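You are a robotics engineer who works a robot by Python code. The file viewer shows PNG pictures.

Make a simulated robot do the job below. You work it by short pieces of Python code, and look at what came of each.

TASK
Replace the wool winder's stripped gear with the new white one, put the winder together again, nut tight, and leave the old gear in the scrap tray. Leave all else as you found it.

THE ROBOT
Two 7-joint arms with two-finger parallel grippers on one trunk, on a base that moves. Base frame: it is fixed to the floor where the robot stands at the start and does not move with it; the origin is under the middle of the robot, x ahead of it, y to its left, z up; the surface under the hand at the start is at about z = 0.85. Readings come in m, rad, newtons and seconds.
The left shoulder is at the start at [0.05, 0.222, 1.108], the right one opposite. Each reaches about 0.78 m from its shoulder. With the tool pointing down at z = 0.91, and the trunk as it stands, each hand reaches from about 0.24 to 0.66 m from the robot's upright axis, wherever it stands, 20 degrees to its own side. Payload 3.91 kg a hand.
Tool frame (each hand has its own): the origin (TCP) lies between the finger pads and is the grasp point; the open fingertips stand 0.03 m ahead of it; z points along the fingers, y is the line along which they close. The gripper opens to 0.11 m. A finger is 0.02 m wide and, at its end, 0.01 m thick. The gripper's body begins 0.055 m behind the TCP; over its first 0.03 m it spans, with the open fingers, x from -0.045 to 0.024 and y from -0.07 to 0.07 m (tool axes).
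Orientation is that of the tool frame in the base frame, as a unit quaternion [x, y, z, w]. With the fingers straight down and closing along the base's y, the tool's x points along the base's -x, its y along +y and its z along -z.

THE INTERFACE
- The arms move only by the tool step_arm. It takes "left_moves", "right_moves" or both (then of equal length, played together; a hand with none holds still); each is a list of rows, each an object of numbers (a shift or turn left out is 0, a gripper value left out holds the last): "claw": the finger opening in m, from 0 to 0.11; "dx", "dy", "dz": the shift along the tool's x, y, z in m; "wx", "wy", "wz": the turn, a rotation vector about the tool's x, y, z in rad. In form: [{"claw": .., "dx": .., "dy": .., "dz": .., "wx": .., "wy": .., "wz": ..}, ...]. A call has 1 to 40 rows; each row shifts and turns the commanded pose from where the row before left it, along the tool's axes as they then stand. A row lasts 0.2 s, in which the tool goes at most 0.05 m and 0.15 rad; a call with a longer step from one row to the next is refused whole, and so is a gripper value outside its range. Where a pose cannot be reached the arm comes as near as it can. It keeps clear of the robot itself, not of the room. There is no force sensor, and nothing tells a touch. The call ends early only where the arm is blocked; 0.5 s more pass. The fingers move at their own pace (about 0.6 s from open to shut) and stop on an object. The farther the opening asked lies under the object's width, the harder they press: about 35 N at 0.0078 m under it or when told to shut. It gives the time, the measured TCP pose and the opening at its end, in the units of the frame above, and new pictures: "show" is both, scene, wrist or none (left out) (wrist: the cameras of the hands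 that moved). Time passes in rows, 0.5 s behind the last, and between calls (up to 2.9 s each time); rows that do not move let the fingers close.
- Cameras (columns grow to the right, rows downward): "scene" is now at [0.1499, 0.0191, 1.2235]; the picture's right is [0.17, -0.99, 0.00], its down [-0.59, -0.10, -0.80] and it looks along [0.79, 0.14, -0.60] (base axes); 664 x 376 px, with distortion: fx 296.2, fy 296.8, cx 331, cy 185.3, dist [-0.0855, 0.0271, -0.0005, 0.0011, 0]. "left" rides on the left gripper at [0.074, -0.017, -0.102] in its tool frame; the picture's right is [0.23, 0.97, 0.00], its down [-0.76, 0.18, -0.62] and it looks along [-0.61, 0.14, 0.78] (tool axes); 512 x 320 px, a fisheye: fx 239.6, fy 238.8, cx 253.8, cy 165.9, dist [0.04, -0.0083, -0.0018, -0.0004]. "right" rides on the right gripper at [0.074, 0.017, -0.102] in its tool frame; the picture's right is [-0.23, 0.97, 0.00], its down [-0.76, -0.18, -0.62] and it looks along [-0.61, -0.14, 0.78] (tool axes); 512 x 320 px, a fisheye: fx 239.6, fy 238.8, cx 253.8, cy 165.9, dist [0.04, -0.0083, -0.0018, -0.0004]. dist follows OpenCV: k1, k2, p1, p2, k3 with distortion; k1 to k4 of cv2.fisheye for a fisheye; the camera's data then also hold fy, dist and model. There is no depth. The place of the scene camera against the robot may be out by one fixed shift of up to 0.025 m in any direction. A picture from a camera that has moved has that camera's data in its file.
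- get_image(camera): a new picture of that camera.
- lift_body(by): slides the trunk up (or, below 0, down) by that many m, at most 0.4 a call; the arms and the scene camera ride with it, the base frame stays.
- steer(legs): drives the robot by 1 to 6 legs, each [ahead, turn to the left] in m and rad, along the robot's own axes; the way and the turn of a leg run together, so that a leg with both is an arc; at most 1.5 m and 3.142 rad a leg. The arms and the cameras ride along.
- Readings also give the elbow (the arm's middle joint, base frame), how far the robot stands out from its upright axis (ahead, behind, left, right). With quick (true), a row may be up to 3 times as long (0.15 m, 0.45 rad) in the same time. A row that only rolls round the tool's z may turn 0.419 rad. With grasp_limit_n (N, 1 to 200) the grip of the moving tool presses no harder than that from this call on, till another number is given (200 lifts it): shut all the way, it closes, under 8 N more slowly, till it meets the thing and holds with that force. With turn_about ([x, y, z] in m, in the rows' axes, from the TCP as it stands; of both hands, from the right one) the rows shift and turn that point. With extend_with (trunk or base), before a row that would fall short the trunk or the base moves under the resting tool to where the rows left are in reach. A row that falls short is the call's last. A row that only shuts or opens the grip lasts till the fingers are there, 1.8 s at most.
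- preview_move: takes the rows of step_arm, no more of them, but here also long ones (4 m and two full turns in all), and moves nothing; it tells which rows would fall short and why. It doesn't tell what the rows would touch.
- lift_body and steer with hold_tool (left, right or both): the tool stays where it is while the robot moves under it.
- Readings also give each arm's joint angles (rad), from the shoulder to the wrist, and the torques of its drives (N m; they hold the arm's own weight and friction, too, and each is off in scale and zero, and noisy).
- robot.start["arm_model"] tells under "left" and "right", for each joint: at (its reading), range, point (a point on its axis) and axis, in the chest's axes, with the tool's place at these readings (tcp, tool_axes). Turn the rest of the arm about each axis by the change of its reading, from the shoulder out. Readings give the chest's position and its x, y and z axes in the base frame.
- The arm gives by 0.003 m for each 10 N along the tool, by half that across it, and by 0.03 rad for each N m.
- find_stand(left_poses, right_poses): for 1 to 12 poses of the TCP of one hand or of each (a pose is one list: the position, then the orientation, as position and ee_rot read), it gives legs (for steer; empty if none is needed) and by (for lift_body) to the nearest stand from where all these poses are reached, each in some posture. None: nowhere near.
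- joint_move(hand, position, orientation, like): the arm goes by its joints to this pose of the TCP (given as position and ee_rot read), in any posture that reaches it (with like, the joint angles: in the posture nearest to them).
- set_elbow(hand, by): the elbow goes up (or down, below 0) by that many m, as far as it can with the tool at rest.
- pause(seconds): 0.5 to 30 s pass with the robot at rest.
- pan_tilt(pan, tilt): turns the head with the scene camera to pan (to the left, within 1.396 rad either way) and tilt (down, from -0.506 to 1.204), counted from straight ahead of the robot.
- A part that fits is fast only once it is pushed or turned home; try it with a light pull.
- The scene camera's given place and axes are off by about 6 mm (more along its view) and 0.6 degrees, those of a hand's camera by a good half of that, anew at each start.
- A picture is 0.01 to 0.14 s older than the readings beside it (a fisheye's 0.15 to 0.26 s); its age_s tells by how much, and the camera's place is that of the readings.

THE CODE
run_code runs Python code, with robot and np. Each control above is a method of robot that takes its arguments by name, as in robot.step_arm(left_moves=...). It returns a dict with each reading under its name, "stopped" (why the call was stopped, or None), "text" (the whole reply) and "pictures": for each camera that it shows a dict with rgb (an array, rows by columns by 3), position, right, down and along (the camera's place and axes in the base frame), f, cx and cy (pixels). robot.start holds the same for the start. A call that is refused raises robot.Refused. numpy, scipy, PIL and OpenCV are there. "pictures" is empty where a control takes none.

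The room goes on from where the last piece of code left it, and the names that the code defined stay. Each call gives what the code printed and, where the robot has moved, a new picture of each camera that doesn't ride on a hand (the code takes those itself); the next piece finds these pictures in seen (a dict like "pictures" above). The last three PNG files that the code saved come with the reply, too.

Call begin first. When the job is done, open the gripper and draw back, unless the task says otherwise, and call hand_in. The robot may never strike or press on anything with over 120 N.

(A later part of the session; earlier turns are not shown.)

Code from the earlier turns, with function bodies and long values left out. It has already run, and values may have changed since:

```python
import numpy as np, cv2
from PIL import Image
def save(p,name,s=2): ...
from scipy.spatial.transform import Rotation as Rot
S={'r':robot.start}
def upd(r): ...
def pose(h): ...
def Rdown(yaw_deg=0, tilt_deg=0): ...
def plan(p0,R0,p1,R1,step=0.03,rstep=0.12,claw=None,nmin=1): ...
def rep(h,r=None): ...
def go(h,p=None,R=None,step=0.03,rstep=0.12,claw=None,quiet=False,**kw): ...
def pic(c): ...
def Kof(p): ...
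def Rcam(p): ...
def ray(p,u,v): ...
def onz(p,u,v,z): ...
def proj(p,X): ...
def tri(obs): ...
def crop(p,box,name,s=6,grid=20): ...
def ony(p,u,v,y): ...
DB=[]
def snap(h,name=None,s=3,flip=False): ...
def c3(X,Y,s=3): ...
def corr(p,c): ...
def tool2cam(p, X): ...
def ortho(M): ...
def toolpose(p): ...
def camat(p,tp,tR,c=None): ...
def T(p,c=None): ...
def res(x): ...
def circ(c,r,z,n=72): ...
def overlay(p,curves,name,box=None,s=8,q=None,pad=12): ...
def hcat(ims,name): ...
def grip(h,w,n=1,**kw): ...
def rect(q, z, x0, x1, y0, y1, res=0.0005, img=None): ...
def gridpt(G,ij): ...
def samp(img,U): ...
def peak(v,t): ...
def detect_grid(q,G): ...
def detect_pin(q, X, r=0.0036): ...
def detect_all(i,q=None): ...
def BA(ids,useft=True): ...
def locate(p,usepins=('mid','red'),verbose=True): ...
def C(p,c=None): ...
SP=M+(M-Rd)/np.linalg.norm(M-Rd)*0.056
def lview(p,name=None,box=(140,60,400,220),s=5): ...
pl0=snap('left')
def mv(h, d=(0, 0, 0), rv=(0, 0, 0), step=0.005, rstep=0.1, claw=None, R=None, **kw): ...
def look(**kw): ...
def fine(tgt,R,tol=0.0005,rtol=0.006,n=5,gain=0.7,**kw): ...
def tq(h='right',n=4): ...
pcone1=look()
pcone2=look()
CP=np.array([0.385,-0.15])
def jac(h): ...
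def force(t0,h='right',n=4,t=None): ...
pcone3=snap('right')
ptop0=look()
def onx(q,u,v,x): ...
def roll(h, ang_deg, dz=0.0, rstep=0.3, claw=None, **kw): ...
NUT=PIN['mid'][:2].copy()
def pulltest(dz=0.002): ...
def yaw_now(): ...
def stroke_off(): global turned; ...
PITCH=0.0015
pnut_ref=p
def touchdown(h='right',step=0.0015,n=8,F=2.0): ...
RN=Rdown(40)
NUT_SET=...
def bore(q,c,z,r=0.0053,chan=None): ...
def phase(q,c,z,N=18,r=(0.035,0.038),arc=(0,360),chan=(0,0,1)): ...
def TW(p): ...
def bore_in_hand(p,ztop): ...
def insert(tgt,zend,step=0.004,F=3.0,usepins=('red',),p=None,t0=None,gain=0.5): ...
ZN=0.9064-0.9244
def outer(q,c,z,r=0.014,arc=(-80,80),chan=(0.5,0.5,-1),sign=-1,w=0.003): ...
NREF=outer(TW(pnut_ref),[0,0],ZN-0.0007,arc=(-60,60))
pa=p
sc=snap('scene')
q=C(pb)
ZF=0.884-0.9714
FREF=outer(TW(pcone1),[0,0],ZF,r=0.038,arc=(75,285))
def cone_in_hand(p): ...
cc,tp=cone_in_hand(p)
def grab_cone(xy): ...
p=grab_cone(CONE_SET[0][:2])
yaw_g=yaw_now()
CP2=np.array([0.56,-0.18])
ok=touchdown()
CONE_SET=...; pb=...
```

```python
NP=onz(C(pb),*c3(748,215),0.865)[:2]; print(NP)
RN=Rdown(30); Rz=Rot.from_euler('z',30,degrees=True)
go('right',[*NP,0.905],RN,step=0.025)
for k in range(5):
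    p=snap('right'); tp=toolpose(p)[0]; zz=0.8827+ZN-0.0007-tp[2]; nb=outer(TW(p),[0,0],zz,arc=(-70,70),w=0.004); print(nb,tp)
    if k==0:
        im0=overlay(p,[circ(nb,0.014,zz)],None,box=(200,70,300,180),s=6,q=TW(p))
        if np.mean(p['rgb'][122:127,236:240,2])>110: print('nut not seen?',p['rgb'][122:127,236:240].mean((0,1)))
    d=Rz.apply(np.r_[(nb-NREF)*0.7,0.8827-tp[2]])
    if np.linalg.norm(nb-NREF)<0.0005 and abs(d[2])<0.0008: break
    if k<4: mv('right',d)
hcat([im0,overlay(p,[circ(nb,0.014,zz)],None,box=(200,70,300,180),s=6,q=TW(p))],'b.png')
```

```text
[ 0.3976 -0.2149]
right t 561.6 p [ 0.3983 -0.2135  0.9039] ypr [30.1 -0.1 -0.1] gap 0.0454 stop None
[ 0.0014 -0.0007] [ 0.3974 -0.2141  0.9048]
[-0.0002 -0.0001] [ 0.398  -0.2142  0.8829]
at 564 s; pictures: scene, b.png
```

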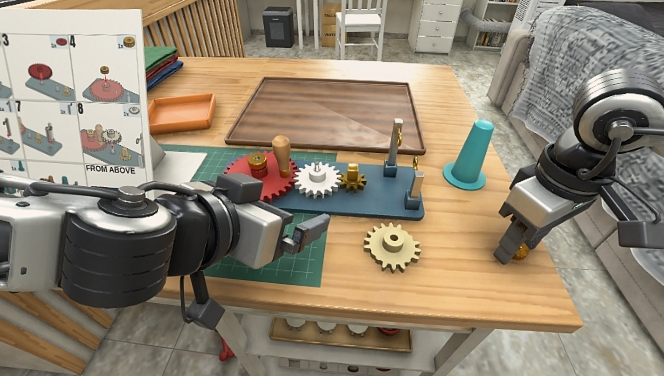

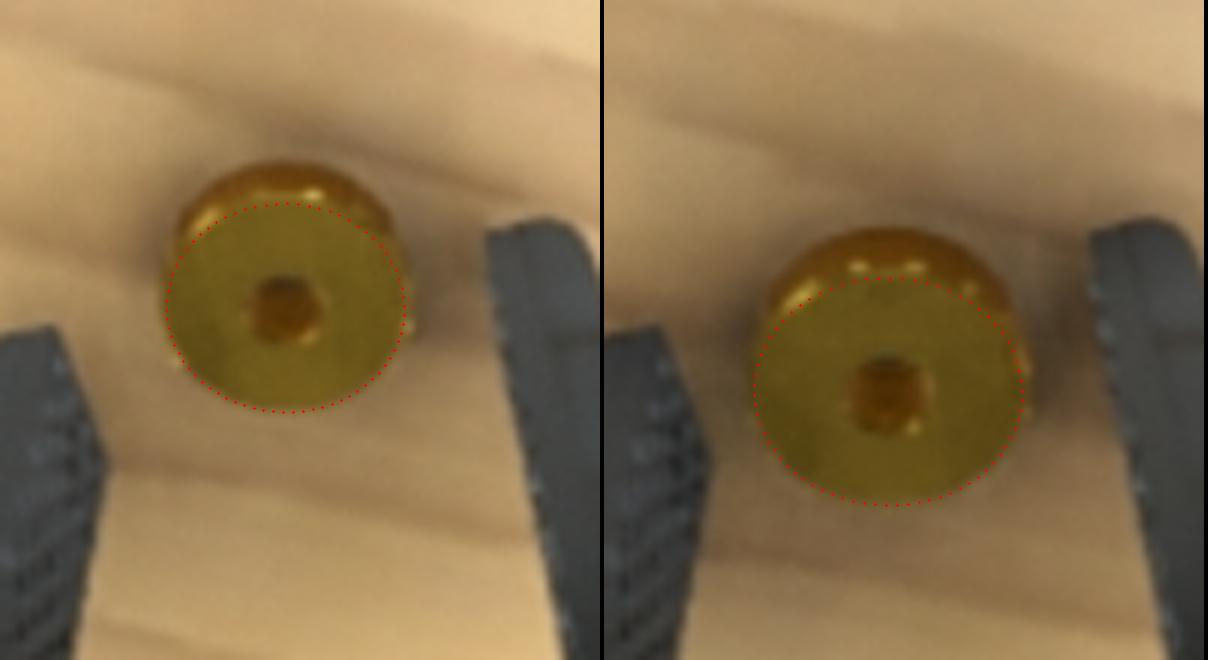

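```python
grip('right',0.0,grasp_limit_n=35)
go('right',[*NP,0.92],RN,step=0.015)
go('right',[*NP,1.03],RN)
go('right',[*NUT,1.03],Rdown(50))
go('right',[*NUT,0.955],Rdown(50),step=0.015)
p=look(usepins=())
nb=outer(TW(p),[0,0],ZN-0.0007,arc=(-60,60)); print(nb,NREF,pnut_ref['lp'])
NT=np.array([0.5027,0.0768])+Rot.from_euler('z',50,degrees=True).apply(np.r_[(NREF-nb),0])[:2]*0.7; print(NT)
mv('right',np.r_[NT,0.9435]-p['lp'])
p=fine([*NT,0.9435],Rdown(50),usepins=(),tol=0.0003,n=6)
pl1=snap('left')
hcat([lview(x,None,(190,70,320,200),6) for x in (DB[pnut_ref['id']+1],pl1)],'a.png')
hcat([overlay(x,[circ(NUT,0.0035,0.9064)],None,box=(180,60,330,200),s=5) for x in (pnut_ref,p)],'b.png')
```

```text
right t 564.5 p [ 0.3986 -0.2142  0.8828] ypr [30.1 -0.1 -0.1] gap 0.0281 stop None
right t 565.6 p [ 0.3974 -0.2151  0.9203] ypr [30.1 -0.1 -0.1] gap 0.0281 stop None
right t 567.0 p [ 0.397  -0.2158  1.0309] ypr [29.9 -0.   0.5] gap 0.0281 stop None
right t 569.6 p [0.5035 0.0773 1.0282] ypr [50.1  0.3 -0.1] gap 0.0281 stop None
right t 571.0 p [0.5024 0.0767 0.9546] ypr [49.8  0.   0.3] gap 0.0281 stop None
loc 180 [0.5027 0.0757 0.9539] [49.91  0.01  0.29] D [-0.0001 -0.0009 -0.0001] n 39 [] rms 0.27
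[-0.     -0.0001] [0.0003 0.0001] [0.5028 0.0767 0.9435]
[0.5027 0.0771]
loc 181 [0.5023 0.0776 0.9435] [49.92  0.02  0.3 ] D [-0.0007 -0.0005 -0.    ] n 38 [] rms 0.25
loc 182 [0.5023 0.0776 0.9437] [49.93  0.    0.29] D [-0.0007 -0.0005  0.0001] n 38 [] rms 0.26
loc 183 [0.5025 0.0766 0.9435] [49.92  0.02  0.3 ] D [ 0.0001 -0.     -0.0002] n 38 [] rms 0.24
loc 184 [0.5033 0.0778 0.9432] [49.94  0.02  0.3 ] D [ 0.0003 -0.0009  0.0004] n 38 [] rms 0.27
loc 185 [0.5026 0.0766 0.9431] [49.91  0.04  0.28] D [ 0.0001 -0.001  -0.0015] n 38 [] rms 0.26
loc 186 [0.5026 0.0767 0.944 ] [49.93  0.03  0.28] D [ 0.0001 -0.0011 -0.0008] n 38 [] rms 0.26
at 578 s; pictures: scene, a.png, b.png
```

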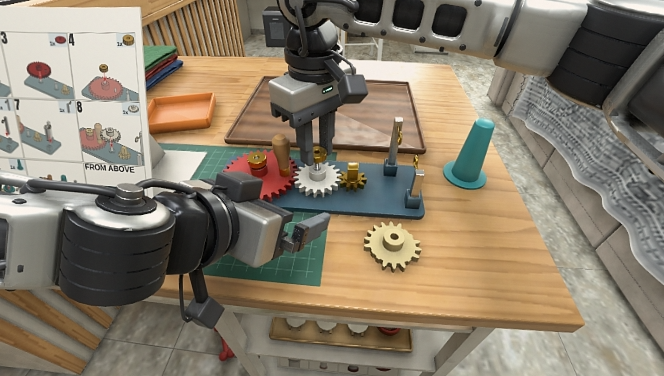

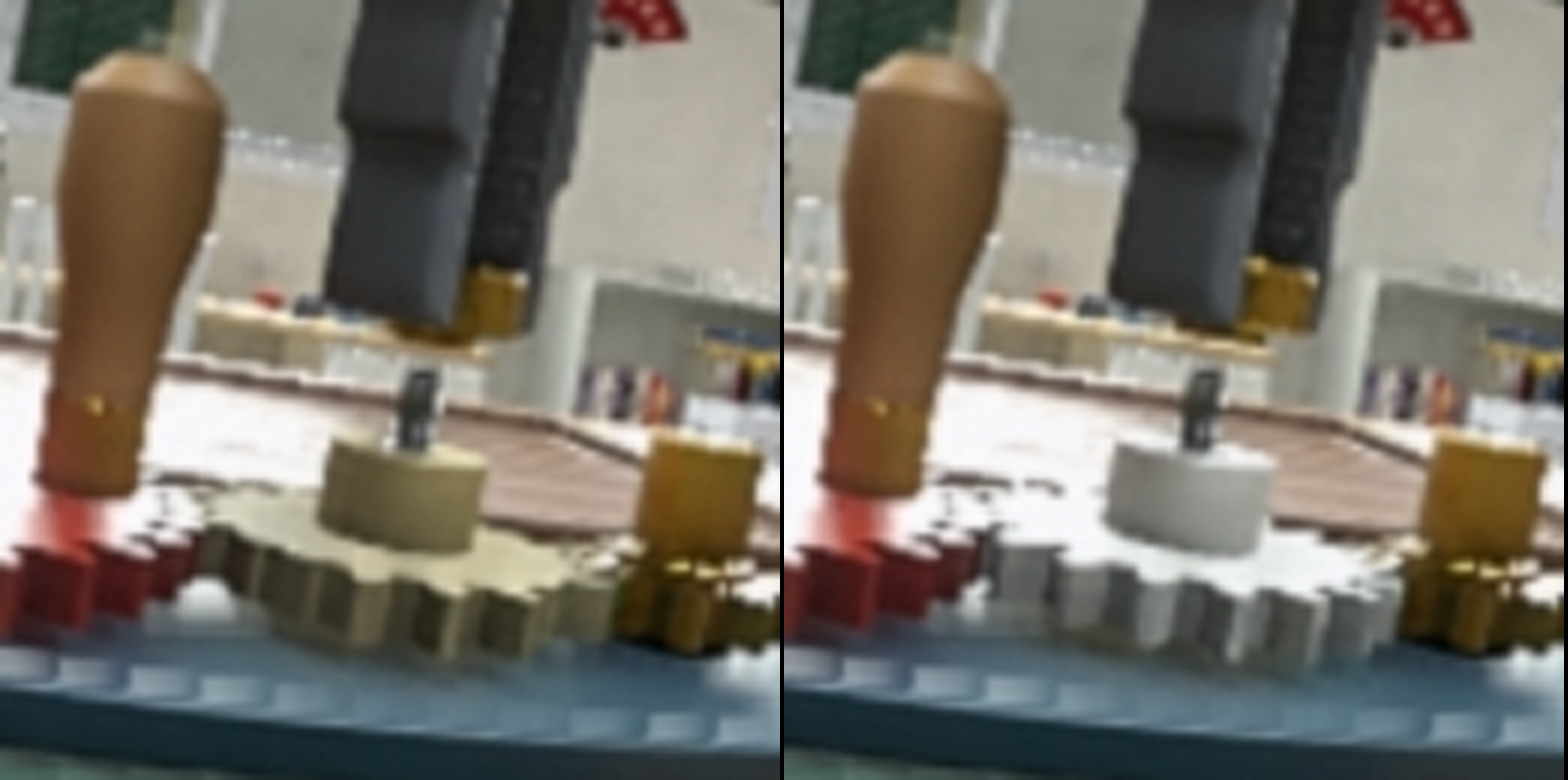

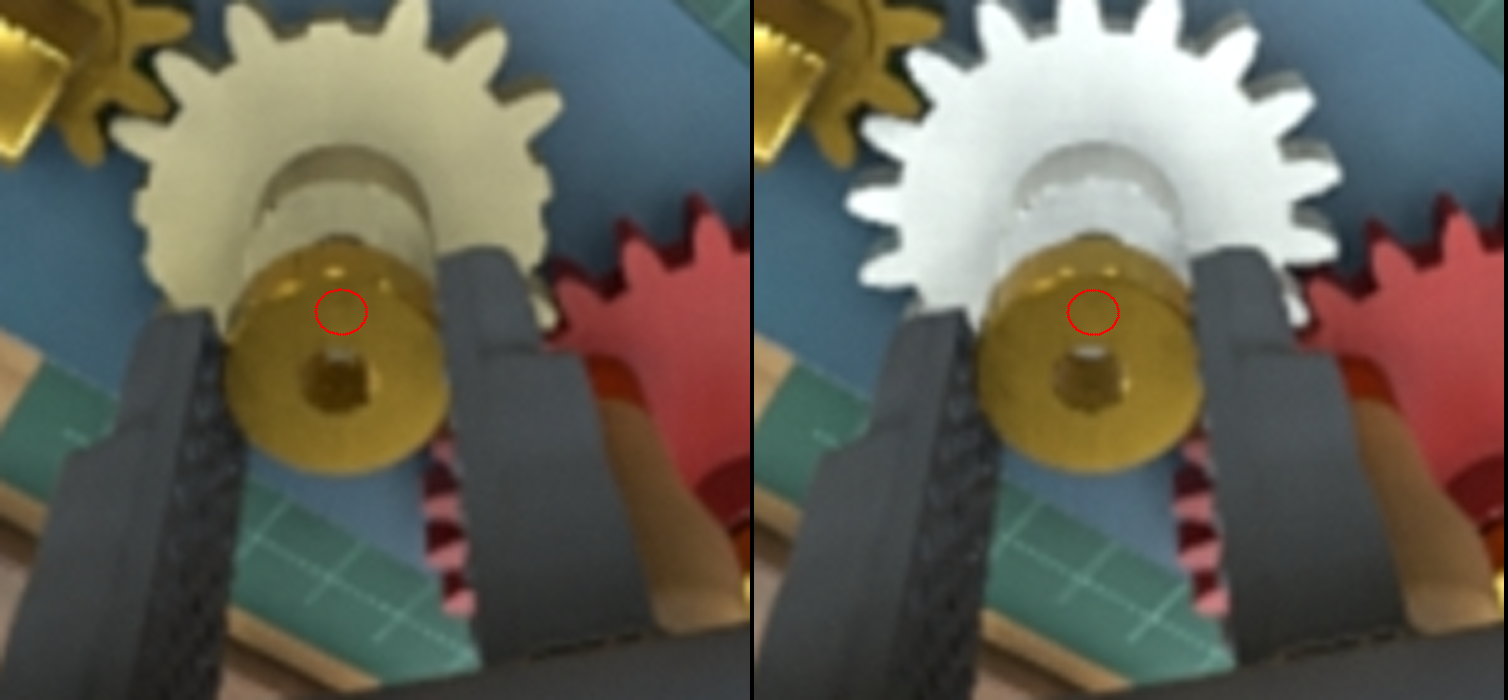

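```python
t0=tq(n=5)
p,hit=insert(NT,0.927,step=0.002,F=2.5,usepins=(),p=p,t0=t0,gain=0.4)
pl1=snap('left')
hcat([lview(pl1,None,(190,70,320,200),6),overlay(p,[circ(NUT,0.0035,0.9064)],None,box=(180,60,330,200),s=5)],'a.png')
```

```text
[0.5035 0.0768 0.942 ] [ 1.05  1.13 -0.26] 0.02
[0.5025 0.0777 0.9402] [0.37 0.58 0.02] 0.02
[0.5034 0.0777 0.9384] [2.51 1.97 0.61] 0.0
[0.5037 0.0767 0.9363] [ 0.41  0.44 -0.12] 0.0
[0.5027 0.0776 0.9352] [3.08 1.1  0.72] 0.03
[0.5027 0.0775 0.933 ] [3.06 1.01 1.62] 0.02
[0.5032 0.0772 0.9307] [6.24 2.51 0.45] -0.0
[0.5032 0.0772 0.9307] [6.4  2.05 4.83] 0.01
at 599 s; pictures: scene, a.png
```

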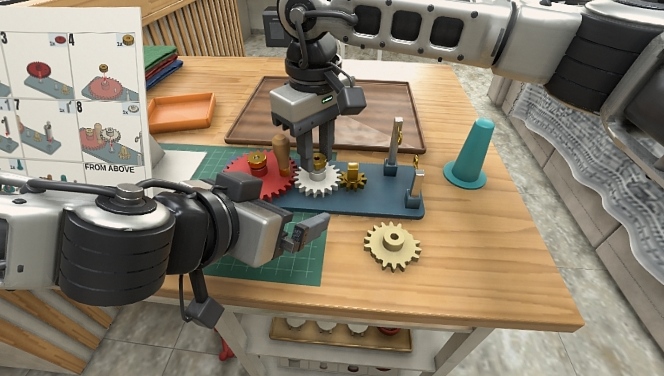

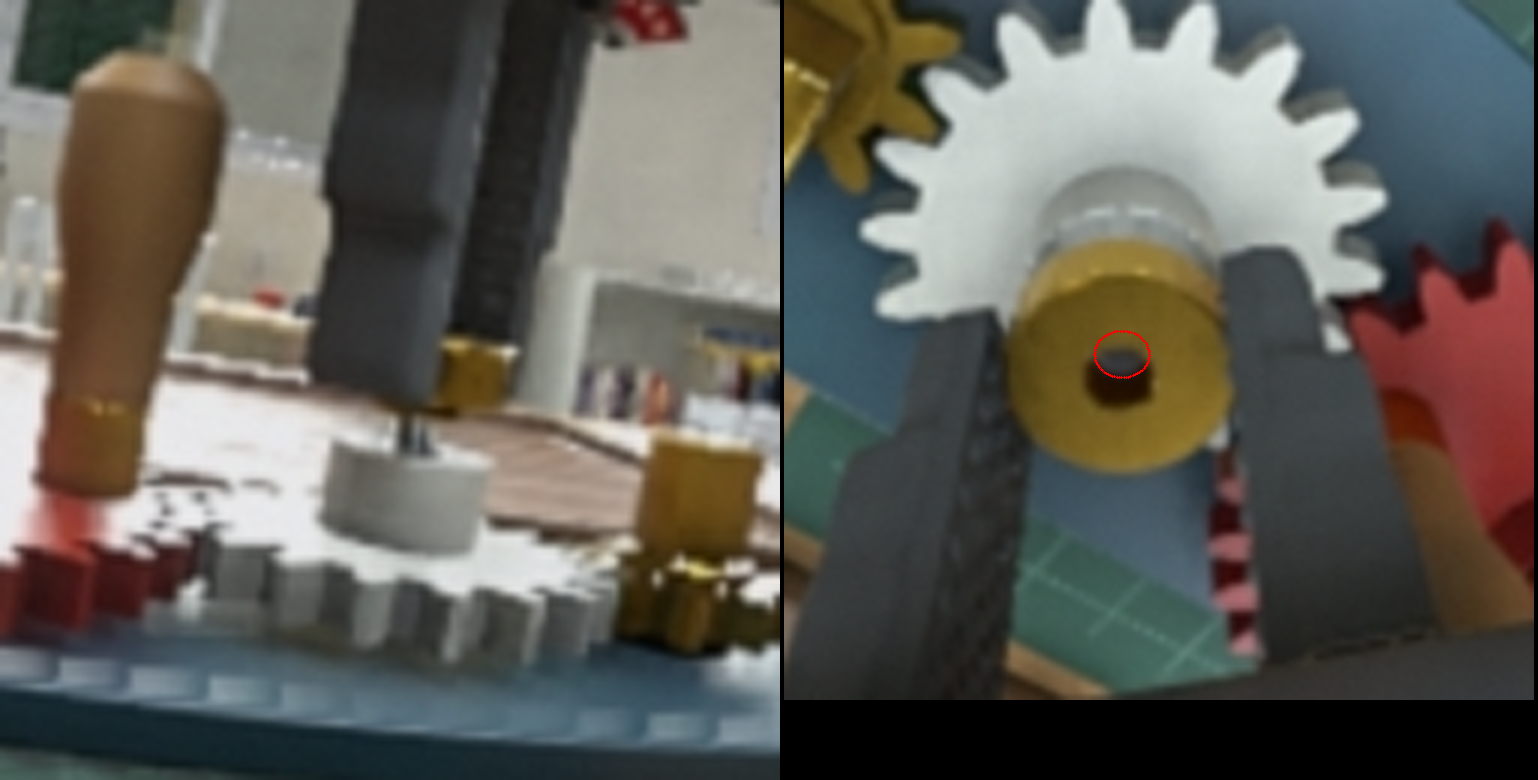

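```python
mv('right',[0.0006,0.0002,0]); print(force(t0,n=3))
on=0
for k in range(3):
    roll('right',-101.7,dz=-101.7/360*PITCH); on+=101.7; t=tq(n=2); p=look(usepins=(),verbose=False); print(on,p['lp'],force(t0,t=t),t[6])
f_,dz_=pulltest(0.003)
pl1=snap('left'); p=DB[-2]
hcat([lview(pl1,None,(190,70,320,200),6),overlay(p,[circ(NUT,0.0035,0.9064)],None,box=(180,60,330,200),s=5)],'a.png')
```

```text
[ 5.21  1.19  4.85 -0.21 -0.1   0.02]
101.7 [0.5031 0.0761 0.9304] [ 3.57 -2.36  5.44 -0.08  0.07  0.02] 0.02
203.4 [0.502  0.0762 0.93  ] [ 1.88 -2.11  5.74 -0.22  0.2   0.02] 0.02
305.1 [0.5023 0.0774 0.9294] [ 1.6   3.37  5.77 -0.2   0.22 -0.  ] -0.0
pull: z 0.9294 -> 0.9294 F [-0.31 -0.39 -5.77]
at 619 s; pictures: scene, a.png
```

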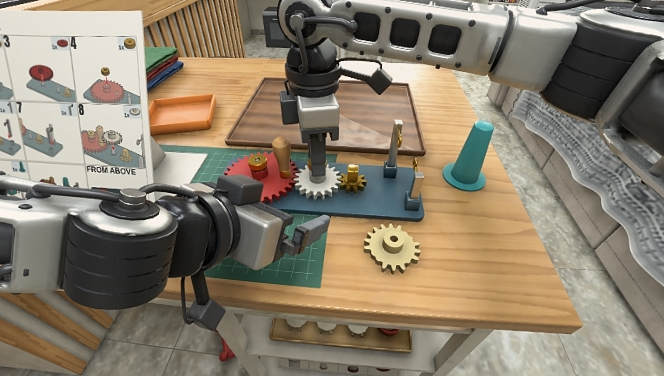

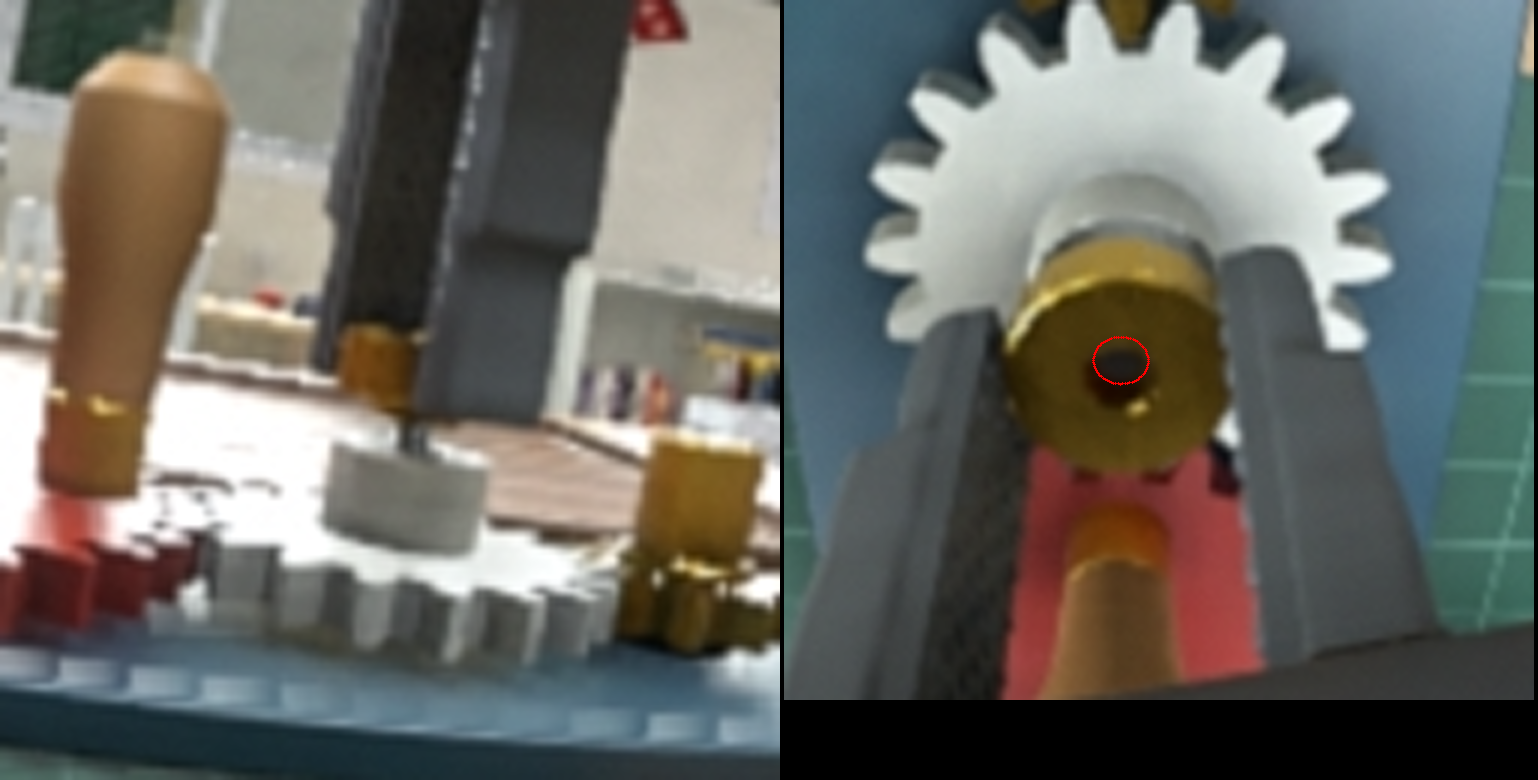

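```python
def regrip():
    grip('right',0.035)
    y=yaw_now(); back=(50-y)%360; roll('right',back)
    z=0.9307-on/360*PITCH
    p=fine([*NUT,z],Rdown(50),n=3,tol=0.0006,usepins=(),verbose=False); print('start',p['lp'])
    grip('right',0.0,grasp_limit_n=35)
    mv('right',[0,0,-0.0005])
for s_ in range(3):
    regrip()
    for k in range(3):
        roll('right',-101.7,dz=-101.7/360*PITCH); on+=101.7; t=tq(n=2); p=look(usepins=(),verbose=False); print(round(on),p['lp'],force(t0,t=t)[:3],t[6])
        if t[6]>0.12: break
    if t[6]>0.12: break
pl1=snap('left')
hcat([lview(pl1,None,(190,70,320,200),6),overlay(p,[circ(NUT,0.0035,0.9064)],None,box=(180,60,330,200),s=5)],'a.png')
```

```text
right t 620.1 p [0.5023 0.0768 0.9309] ypr [104.8  -0.1  -0.1] gap 0.0347 stop None
start [0.5024 0.0773 0.9297]
right t 626.3 p [0.504  0.0769 0.9298] ypr [50.1 -0.1 -0.2] gap 0.0282 stop None
407 [0.5029 0.0766 0.9293] [4.5  0.92 1.64] 0.03
508 [0.5027 0.0764 0.929 ] [2.57 1.44 0.66] -0.03
610 [0.5024 0.077  0.9284] [1.9  1.36 0.99] -0.05
right t 640.7 p [0.5021 0.0767 0.928 ] ypr [105.1   0.1  -0.1] gap 0.0351 stop None
start [0.5029 0.077  0.9289]
right t 647.8 p [0.5027 0.0778 0.9291] ypr [49.9  0.2 -0.1] gap 0.0281 stop None
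712 [0.5029 0.0764 0.9286] [1.08 0.68 0.96] -0.02
814 [0.5026 0.0763 0.9284] [1.58 4.23 0.45] 0.09
915 [0.5024 0.0769 0.9277] [1.5  3.72 0.43] 0.01
right t 662.0 p [0.5034 0.0773 0.928 ] ypr [105.2  -0.1  -0.1] gap 0.0353 stop None
start [0.5022 0.0771 0.9271]
right t 668.2 p [0.502  0.0775 0.9268] ypr [49.5  0.   0. ] gap 0.0276 stop None
1017 [0.5027 0.0767 0.9268] [4.93 1.67 0.45] 0.03
1119 [0.5027 0.0765 0.9266] [5.06 2.12 1.03] 0.06
1220 [0.5024 0.0765 0.926 ] [5.18 2.42 0.43] 0.06
at 682 s; pictures: scene, a.png
```

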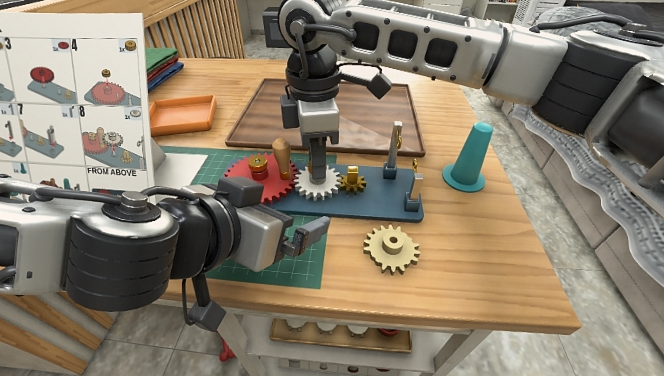

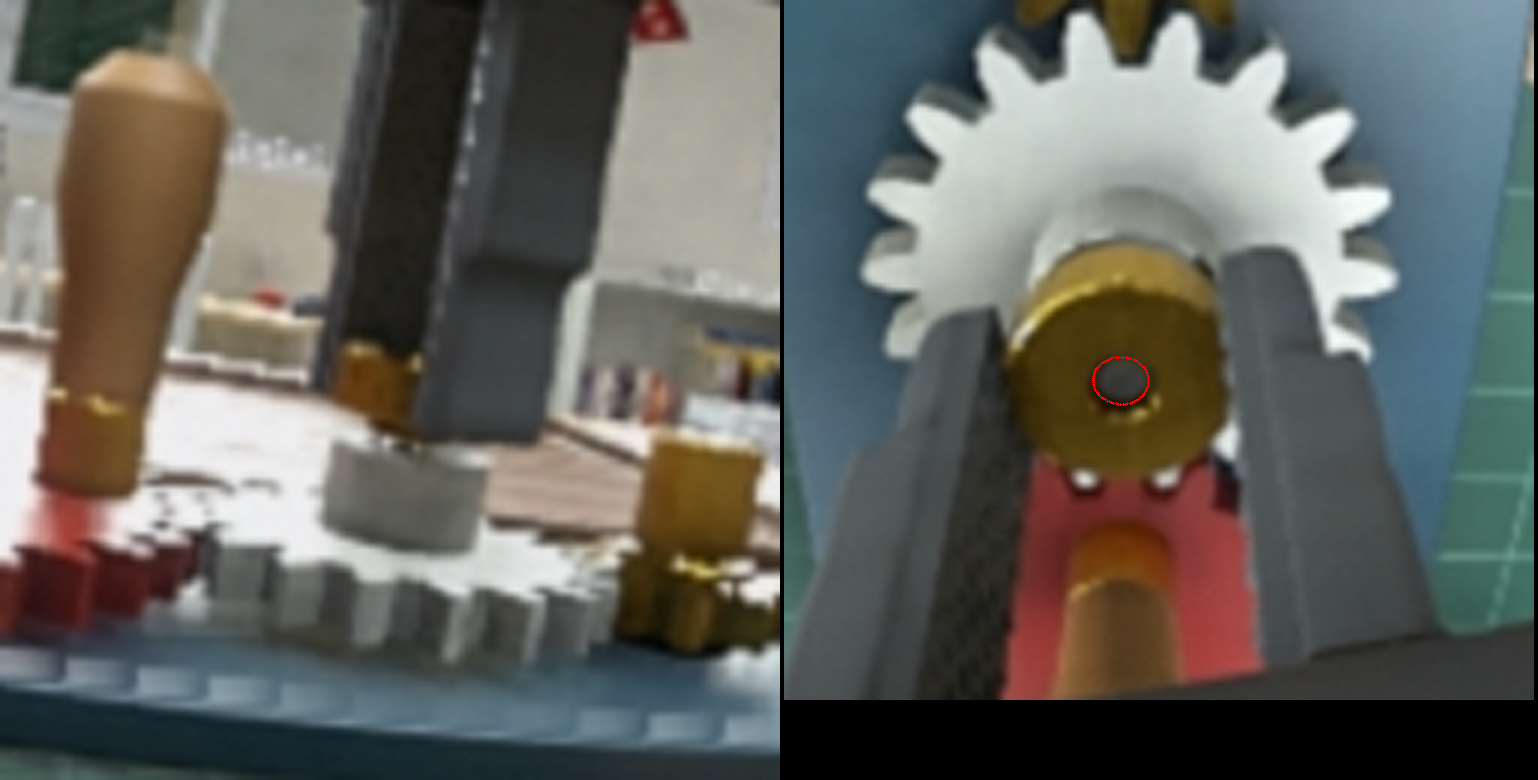

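```python
regrip(); st=0; hist=[]
while st<300:
    a=25 if st<125 else 10
    roll('right',-a,dz=-a/360*PITCH); on+=a; st+=a; t=tq(n=2); print(round(on),round(yaw_now(),1),t[6],force(t0,t=t)[:3])
    if t[6]>0.13: break
p=look(usepins=()); pl1=snap('left')
hcat([lview(pl1,None,(190,70,320,200),6),overlay(p,[circ(NUT,0.0035,0.9064)],None,box=(180,60,330,200),s=5)],'a.png')
```

```text
right t 683.0 p [0.5013 0.0764 0.9274] ypr [104.9   0.1  -0.1] gap 0.0349 stop None
start [0.5031 0.0767 0.9253]
right t 689.9 p [0.5027 0.0778 0.9262] ypr [49.9 -0.   0.1] gap 0.0275 stop None
1245 24.7 -0.02 [1.01 0.55 0.47]
1270 -0.1 0.0 [2.11 2.34 0.75]
1295 -25.5 0.06 [ 3.44 -0.16  1.01]
1320 -50.4 0.02 [ 2.31 -2.08  3.4 ]
1345 -75.1 0.0 [1.55 1.82 0.32]
1355 -85.2 -0.02 [2.17 1.46 0.64]
1365 -95.3 -0.01 [1.53 1.98 0.31]
1375 -105.1 0.01 [2.1  0.95 0.61]
1385 -115.3 0.02 [ 1.42  1.6  -5.04]
1395 -125.2 0.02 [ 0.91  1.4  -5.51]
1405 -135.3 0.02 [-0.39 -1.76 -5.8 ]
1415 -145.1 0.04 [ 1.24  1.26 -2.52]
1425 -154.9 0.12 [ 1.97  1.93 -5.26]
1435 -164.6 0.27 [ 1.51 -0.92 -5.1 ]
loc 223 [0.5026 0.0765 0.9247] [-164.5    -0.09   -0.14] D [ 0.0001 -0.0003 -0.0007] n 34 [] rms 0.58
at 718 s; pictures: scene, a.png
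```

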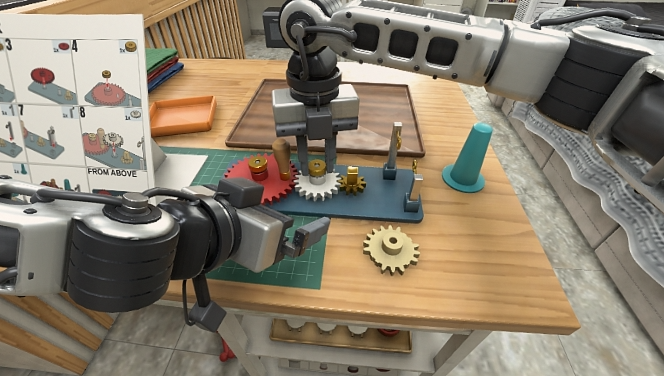

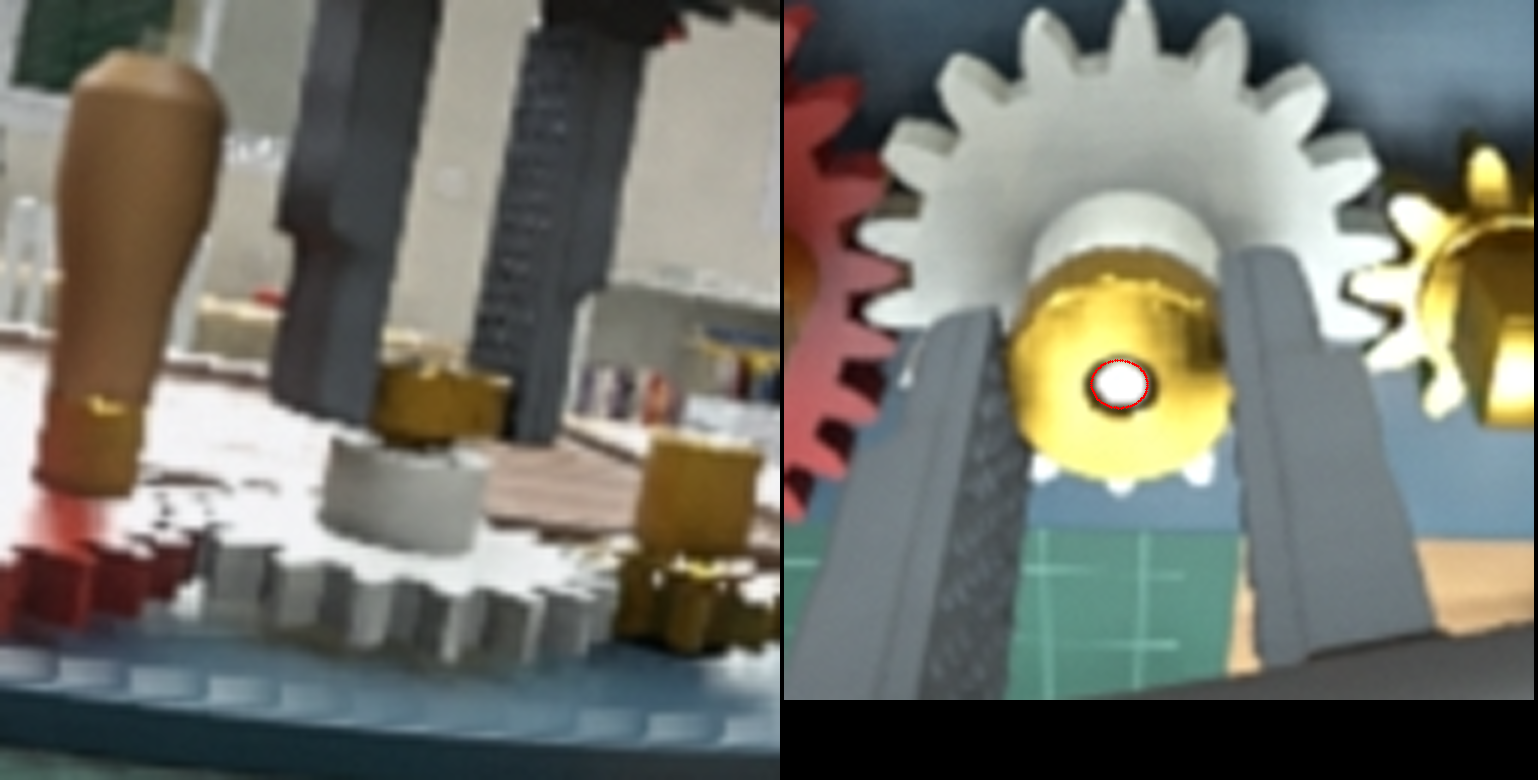

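```python
for k in range(12):
    roll('right',-1.5); on+=1.5; t=tq(n=3); print(round(on,1),round(yaw_now(),1),t[6])
    if t[6]>0.40: break
p=look(usepins=()); pl1=snap('left')
hcat([lview(x,None,(150,60,340,200),4) for x in (pl0,pl1)],'a.png')
```

```text
1436.9 -166.3 0.3
1438.4 -167.7 0.25
1439.9 -169.2 0.3
1441.4 -170.7 0.3
1442.9 -172.2 0.31
1444.4 -173.3 0.49
loc 225 [0.5025 0.0765 0.9249] [-173.33   -0.1    -0.12] D [ 0.0002 -0.0005 -0.0002] n 31 [] rms 0.35
at 731 s; pictures: scene, a.png
```

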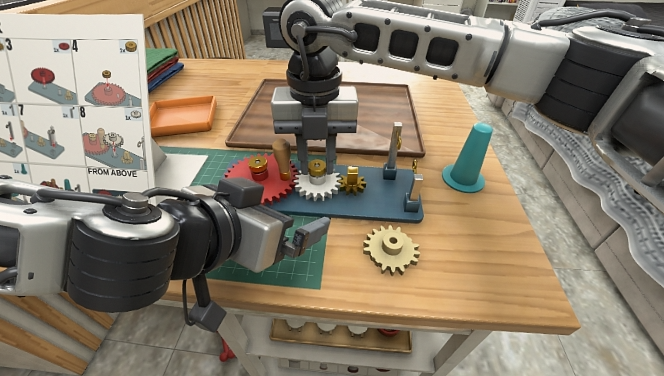

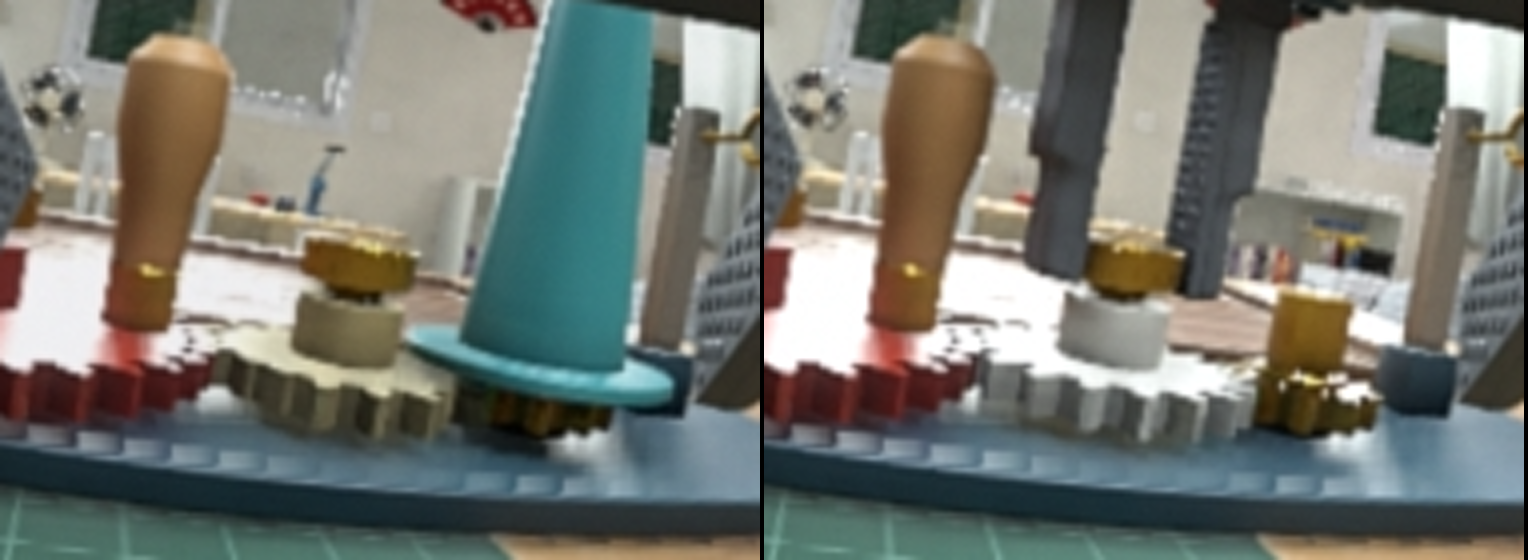

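```python
grip('right',0.035)
mv('right',[0,0,0.02],step=0.005); p=look(usepins=())
mv('right',np.r_[(NUT-p['lp'][:2]),0.056],step=0.012)
roll('right',-yaw_now() if yaw_now()<0 else 360-yaw_now())
go('right',[0.5026,0.0768,1.0],Rdown(0),claw=0.05)
ptop3=look()
a_=rect(C(ptop0),0.876,0.46,0.545,-0.02,0.14,0.00015)[0]; b_=rect(C(ptop3),0.876,0.46,0.545,-0.02,0.14,0.00015)[0]
Image.fromarray(np.vstack([a_,b_])).save('a.png')
for pp in (ptop0,ptop3): print(phase(C(pp),SP,0.876,N=10,r=(0.0195,0.022),arc=(130,238),chan=(1,0,-1)))
go('right',[0.5026,0.05,1.04],Rdown(0))
go('right',[*CONE_SET[0][:2],1.04],Rdown(0),claw=0.062)
go('right',[*CONE_SET[0][:2],1.01],Rdown(0))
p=snap('right'); cc,tp=cone_in_hand(p); print(cc,tp)
overlay(p,[circ(cc,0.038,0.9428+ZF-tp[2])],'b.png',box=(170,20,340,210),s=4,q=TW(p));
```

```text
right t 731.8 p [0.5026 0.0774 0.9248] ypr [-174.4   -0.1   -0.2] gap 0.0346 stop None
loc 227 [0.5027 0.0773 0.9447] [-174.35   -0.1    -0.12] D [ 0.0006 -0.0004 -0.0002] n 41 [] rms 0.35
right t 738.3 p [0.503  0.0768 0.999 ] ypr [-0.2 -0.5 -0.1] gap 0.0505 stop None
loc 228 [0.5025 0.0761 0.999 ] [-0.18 -0.42 -0.18] D [-0.0001 -0.0009  0.0001] n 18 ['mid', 'red'] rms 0.38
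(np.float64(-16.97232136388641), np.float64(28.84676421805294))
(np.float64(-17.15298128331355), np.float64(29.477415698600385))
right t 739.7 p [0.501  0.0471 1.0406] ypr [-0.1  0.1  0.2] gap 0.0505 stop None
right t 741.8 p [ 0.5621 -0.1788  1.0409] ypr [-0.2  0.1 -0.1] gap 0.0626 stop None
right t 742.7 p [ 0.5575 -0.1804  1.01  ] ypr [0.3 0.1 0. ] gap 0.0626 stop None
[0.0027 0.0007] [ 0.557  -0.1805  1.0089]
at 743 s; pictures: scene, a.png, b.png
```

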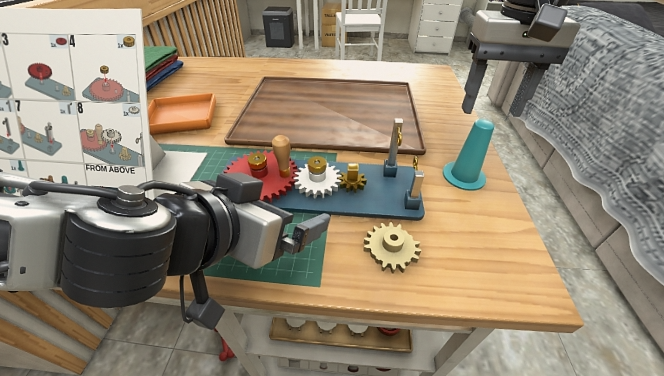

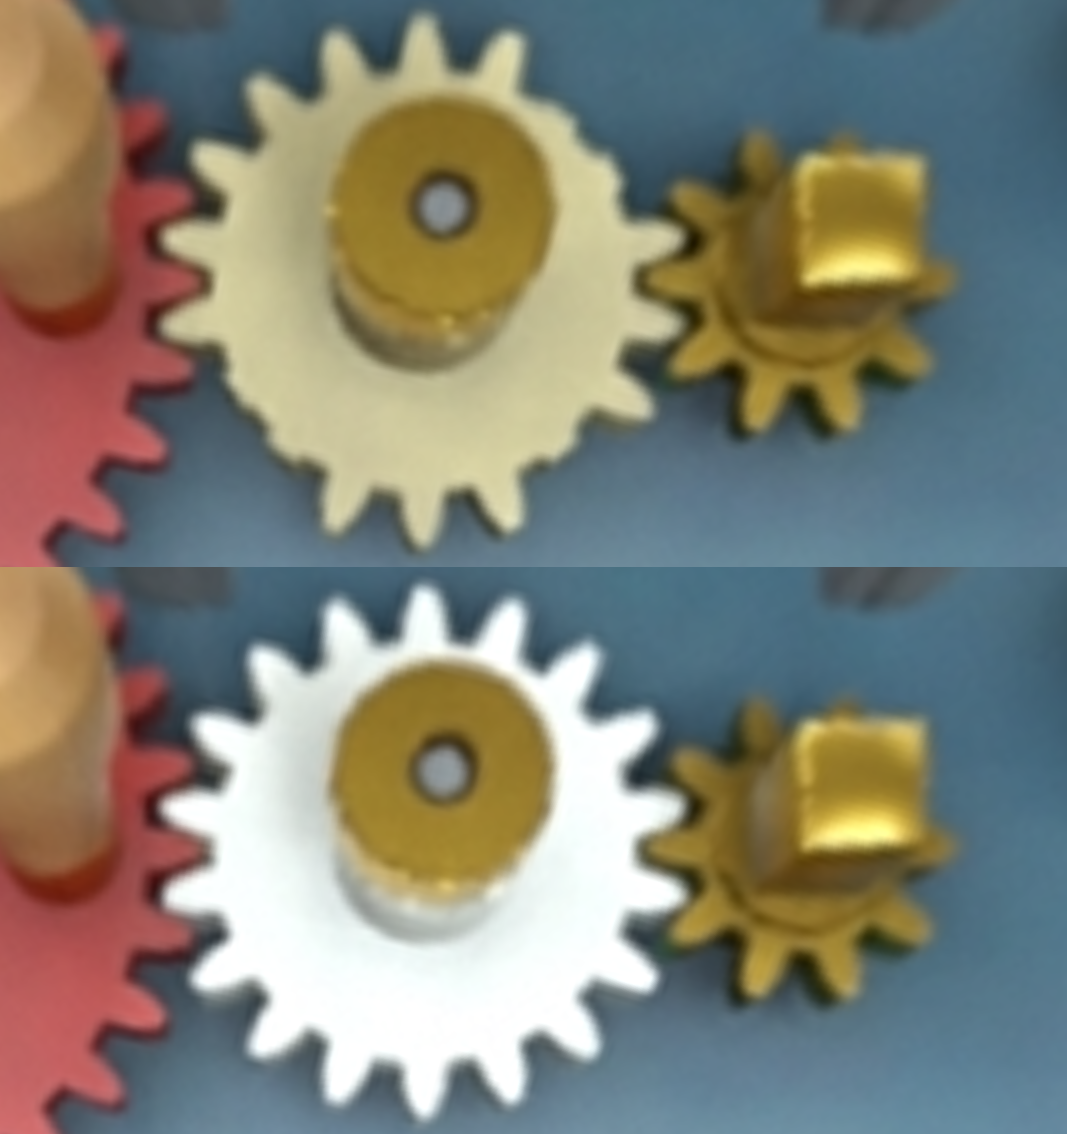

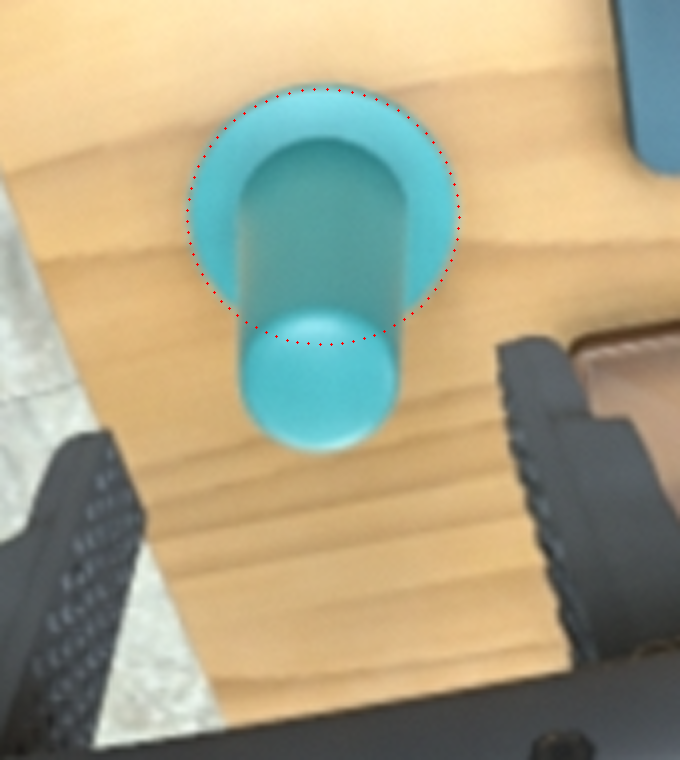

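```python
p=grab_cone(CONE_SET[0][:2]); yaw_g=yaw_now()
go('right',[*CONE_SET[0][:2],0.975],Rdown(0),step=0.015)
go('right',[*CONE_SET[0][:2],1.085],Rdown(0))
go('right',[0.5026,0.0202,1.085],Rdown(0))
go('right',[0.5026,0.0202,1.012],Rdown(0),step=0.015)
p=look(); cc=outer(TW(p),FREF,ZF,r=0.038,arc=(75,285)); print(cc,FREF,pcone1['lp'],pcone2['lp'])
CT=np.array([0.5026,0.0202])+(np.array([0.0002,0.0004])-cc); print(CT,yaw_g)
p=fine([*CT,1.0118],Rdown(yaw_g-0.1),tol=0.0003,n=5)
pl1=snap('left')
hcat([lview(x,None,(150,60,300,220),5) for x in (DB[pcone2['id']+1],pl1)],'a.png')
hcat([overlay(x,[np.zeros((1,3))],None,box=(170,20,340,210),s=4) for x in (pcone2,p)],'b.png')
```

```text
right t 744.4 p [ 0.5579 -0.1814  0.9547] ypr [ 0.  -0.3 -0.1] gap 0.0626 stop None
[-0.0004  0.0019] [ 0.5586 -0.1815  0.9541] 0.11
[ 0.001  -0.0005] [ 0.5586 -0.1803  0.9429] 0.11
[0.0008 0.0003] [ 0.5594 -0.1807  0.9427] 0.0
right t 748.7 p [ 0.5597 -0.1801  0.9428] ypr [ 0.1 -0.2 -0.1] gap 0.0366 stop None
held [0.0009 0.0001]
right t 750.2 p [ 0.5586 -0.1809  0.9749] ypr [ 0.1 -0.1 -0.1] gap 0.0366 stop None
right t 751.6 p [ 0.5577 -0.1823  1.0862] ypr [-0.3  0.1 -0. ] gap 0.0366 stop None
right t 753.4 p [0.5045 0.0197 1.0834] ypr [0.1 0.2 0.2] gap 0.0366 stop None
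right t 754.9 p [0.5006 0.0205 1.0133] ypr [0. 0. 0.] gap 0.0366 stop None
loc 234 [0.5014 0.0202 1.0121] [ 0.08 -0.09 -0.01] D [ 0.001  -0.     -0.0007] n 21 ['mid', 'red'] rms 0.46
[0.0005 0.0003] [0.0003 0.0004] [0.5025 0.0197 0.9714] [0.5026 0.0202 1.0118]
[0.5023 0.0203] 0.11482104772023606
loc 235 [0.5014 0.0203 1.0122] [ 0.09 -0.09 -0.01] D [ 0.001  -0.     -0.0007] n 21 ['mid', 'red'] rms 0.45
loc 236 [0.502  0.0203 1.0121] [ 0.09 -0.1  -0.02] D [ 0.0008  0.0004 -0.0006] n 21 ['mid', 'red'] rms 0.5
loc 237 [0.502  0.0203 1.0122] [ 0.07 -0.11 -0.02] D [ 0.0006  0.0004 -0.0005] n 21 ['mid', 'red'] rms 0.45
loc 238 [0.502  0.0203 1.0122] [ 0.08 -0.1  -0.02] D [ 0.0007  0.0004 -0.0006] n 21 ['mid', 'red'] rms 0.45
at 759 s; pictures: scene, a.png, b.png
```

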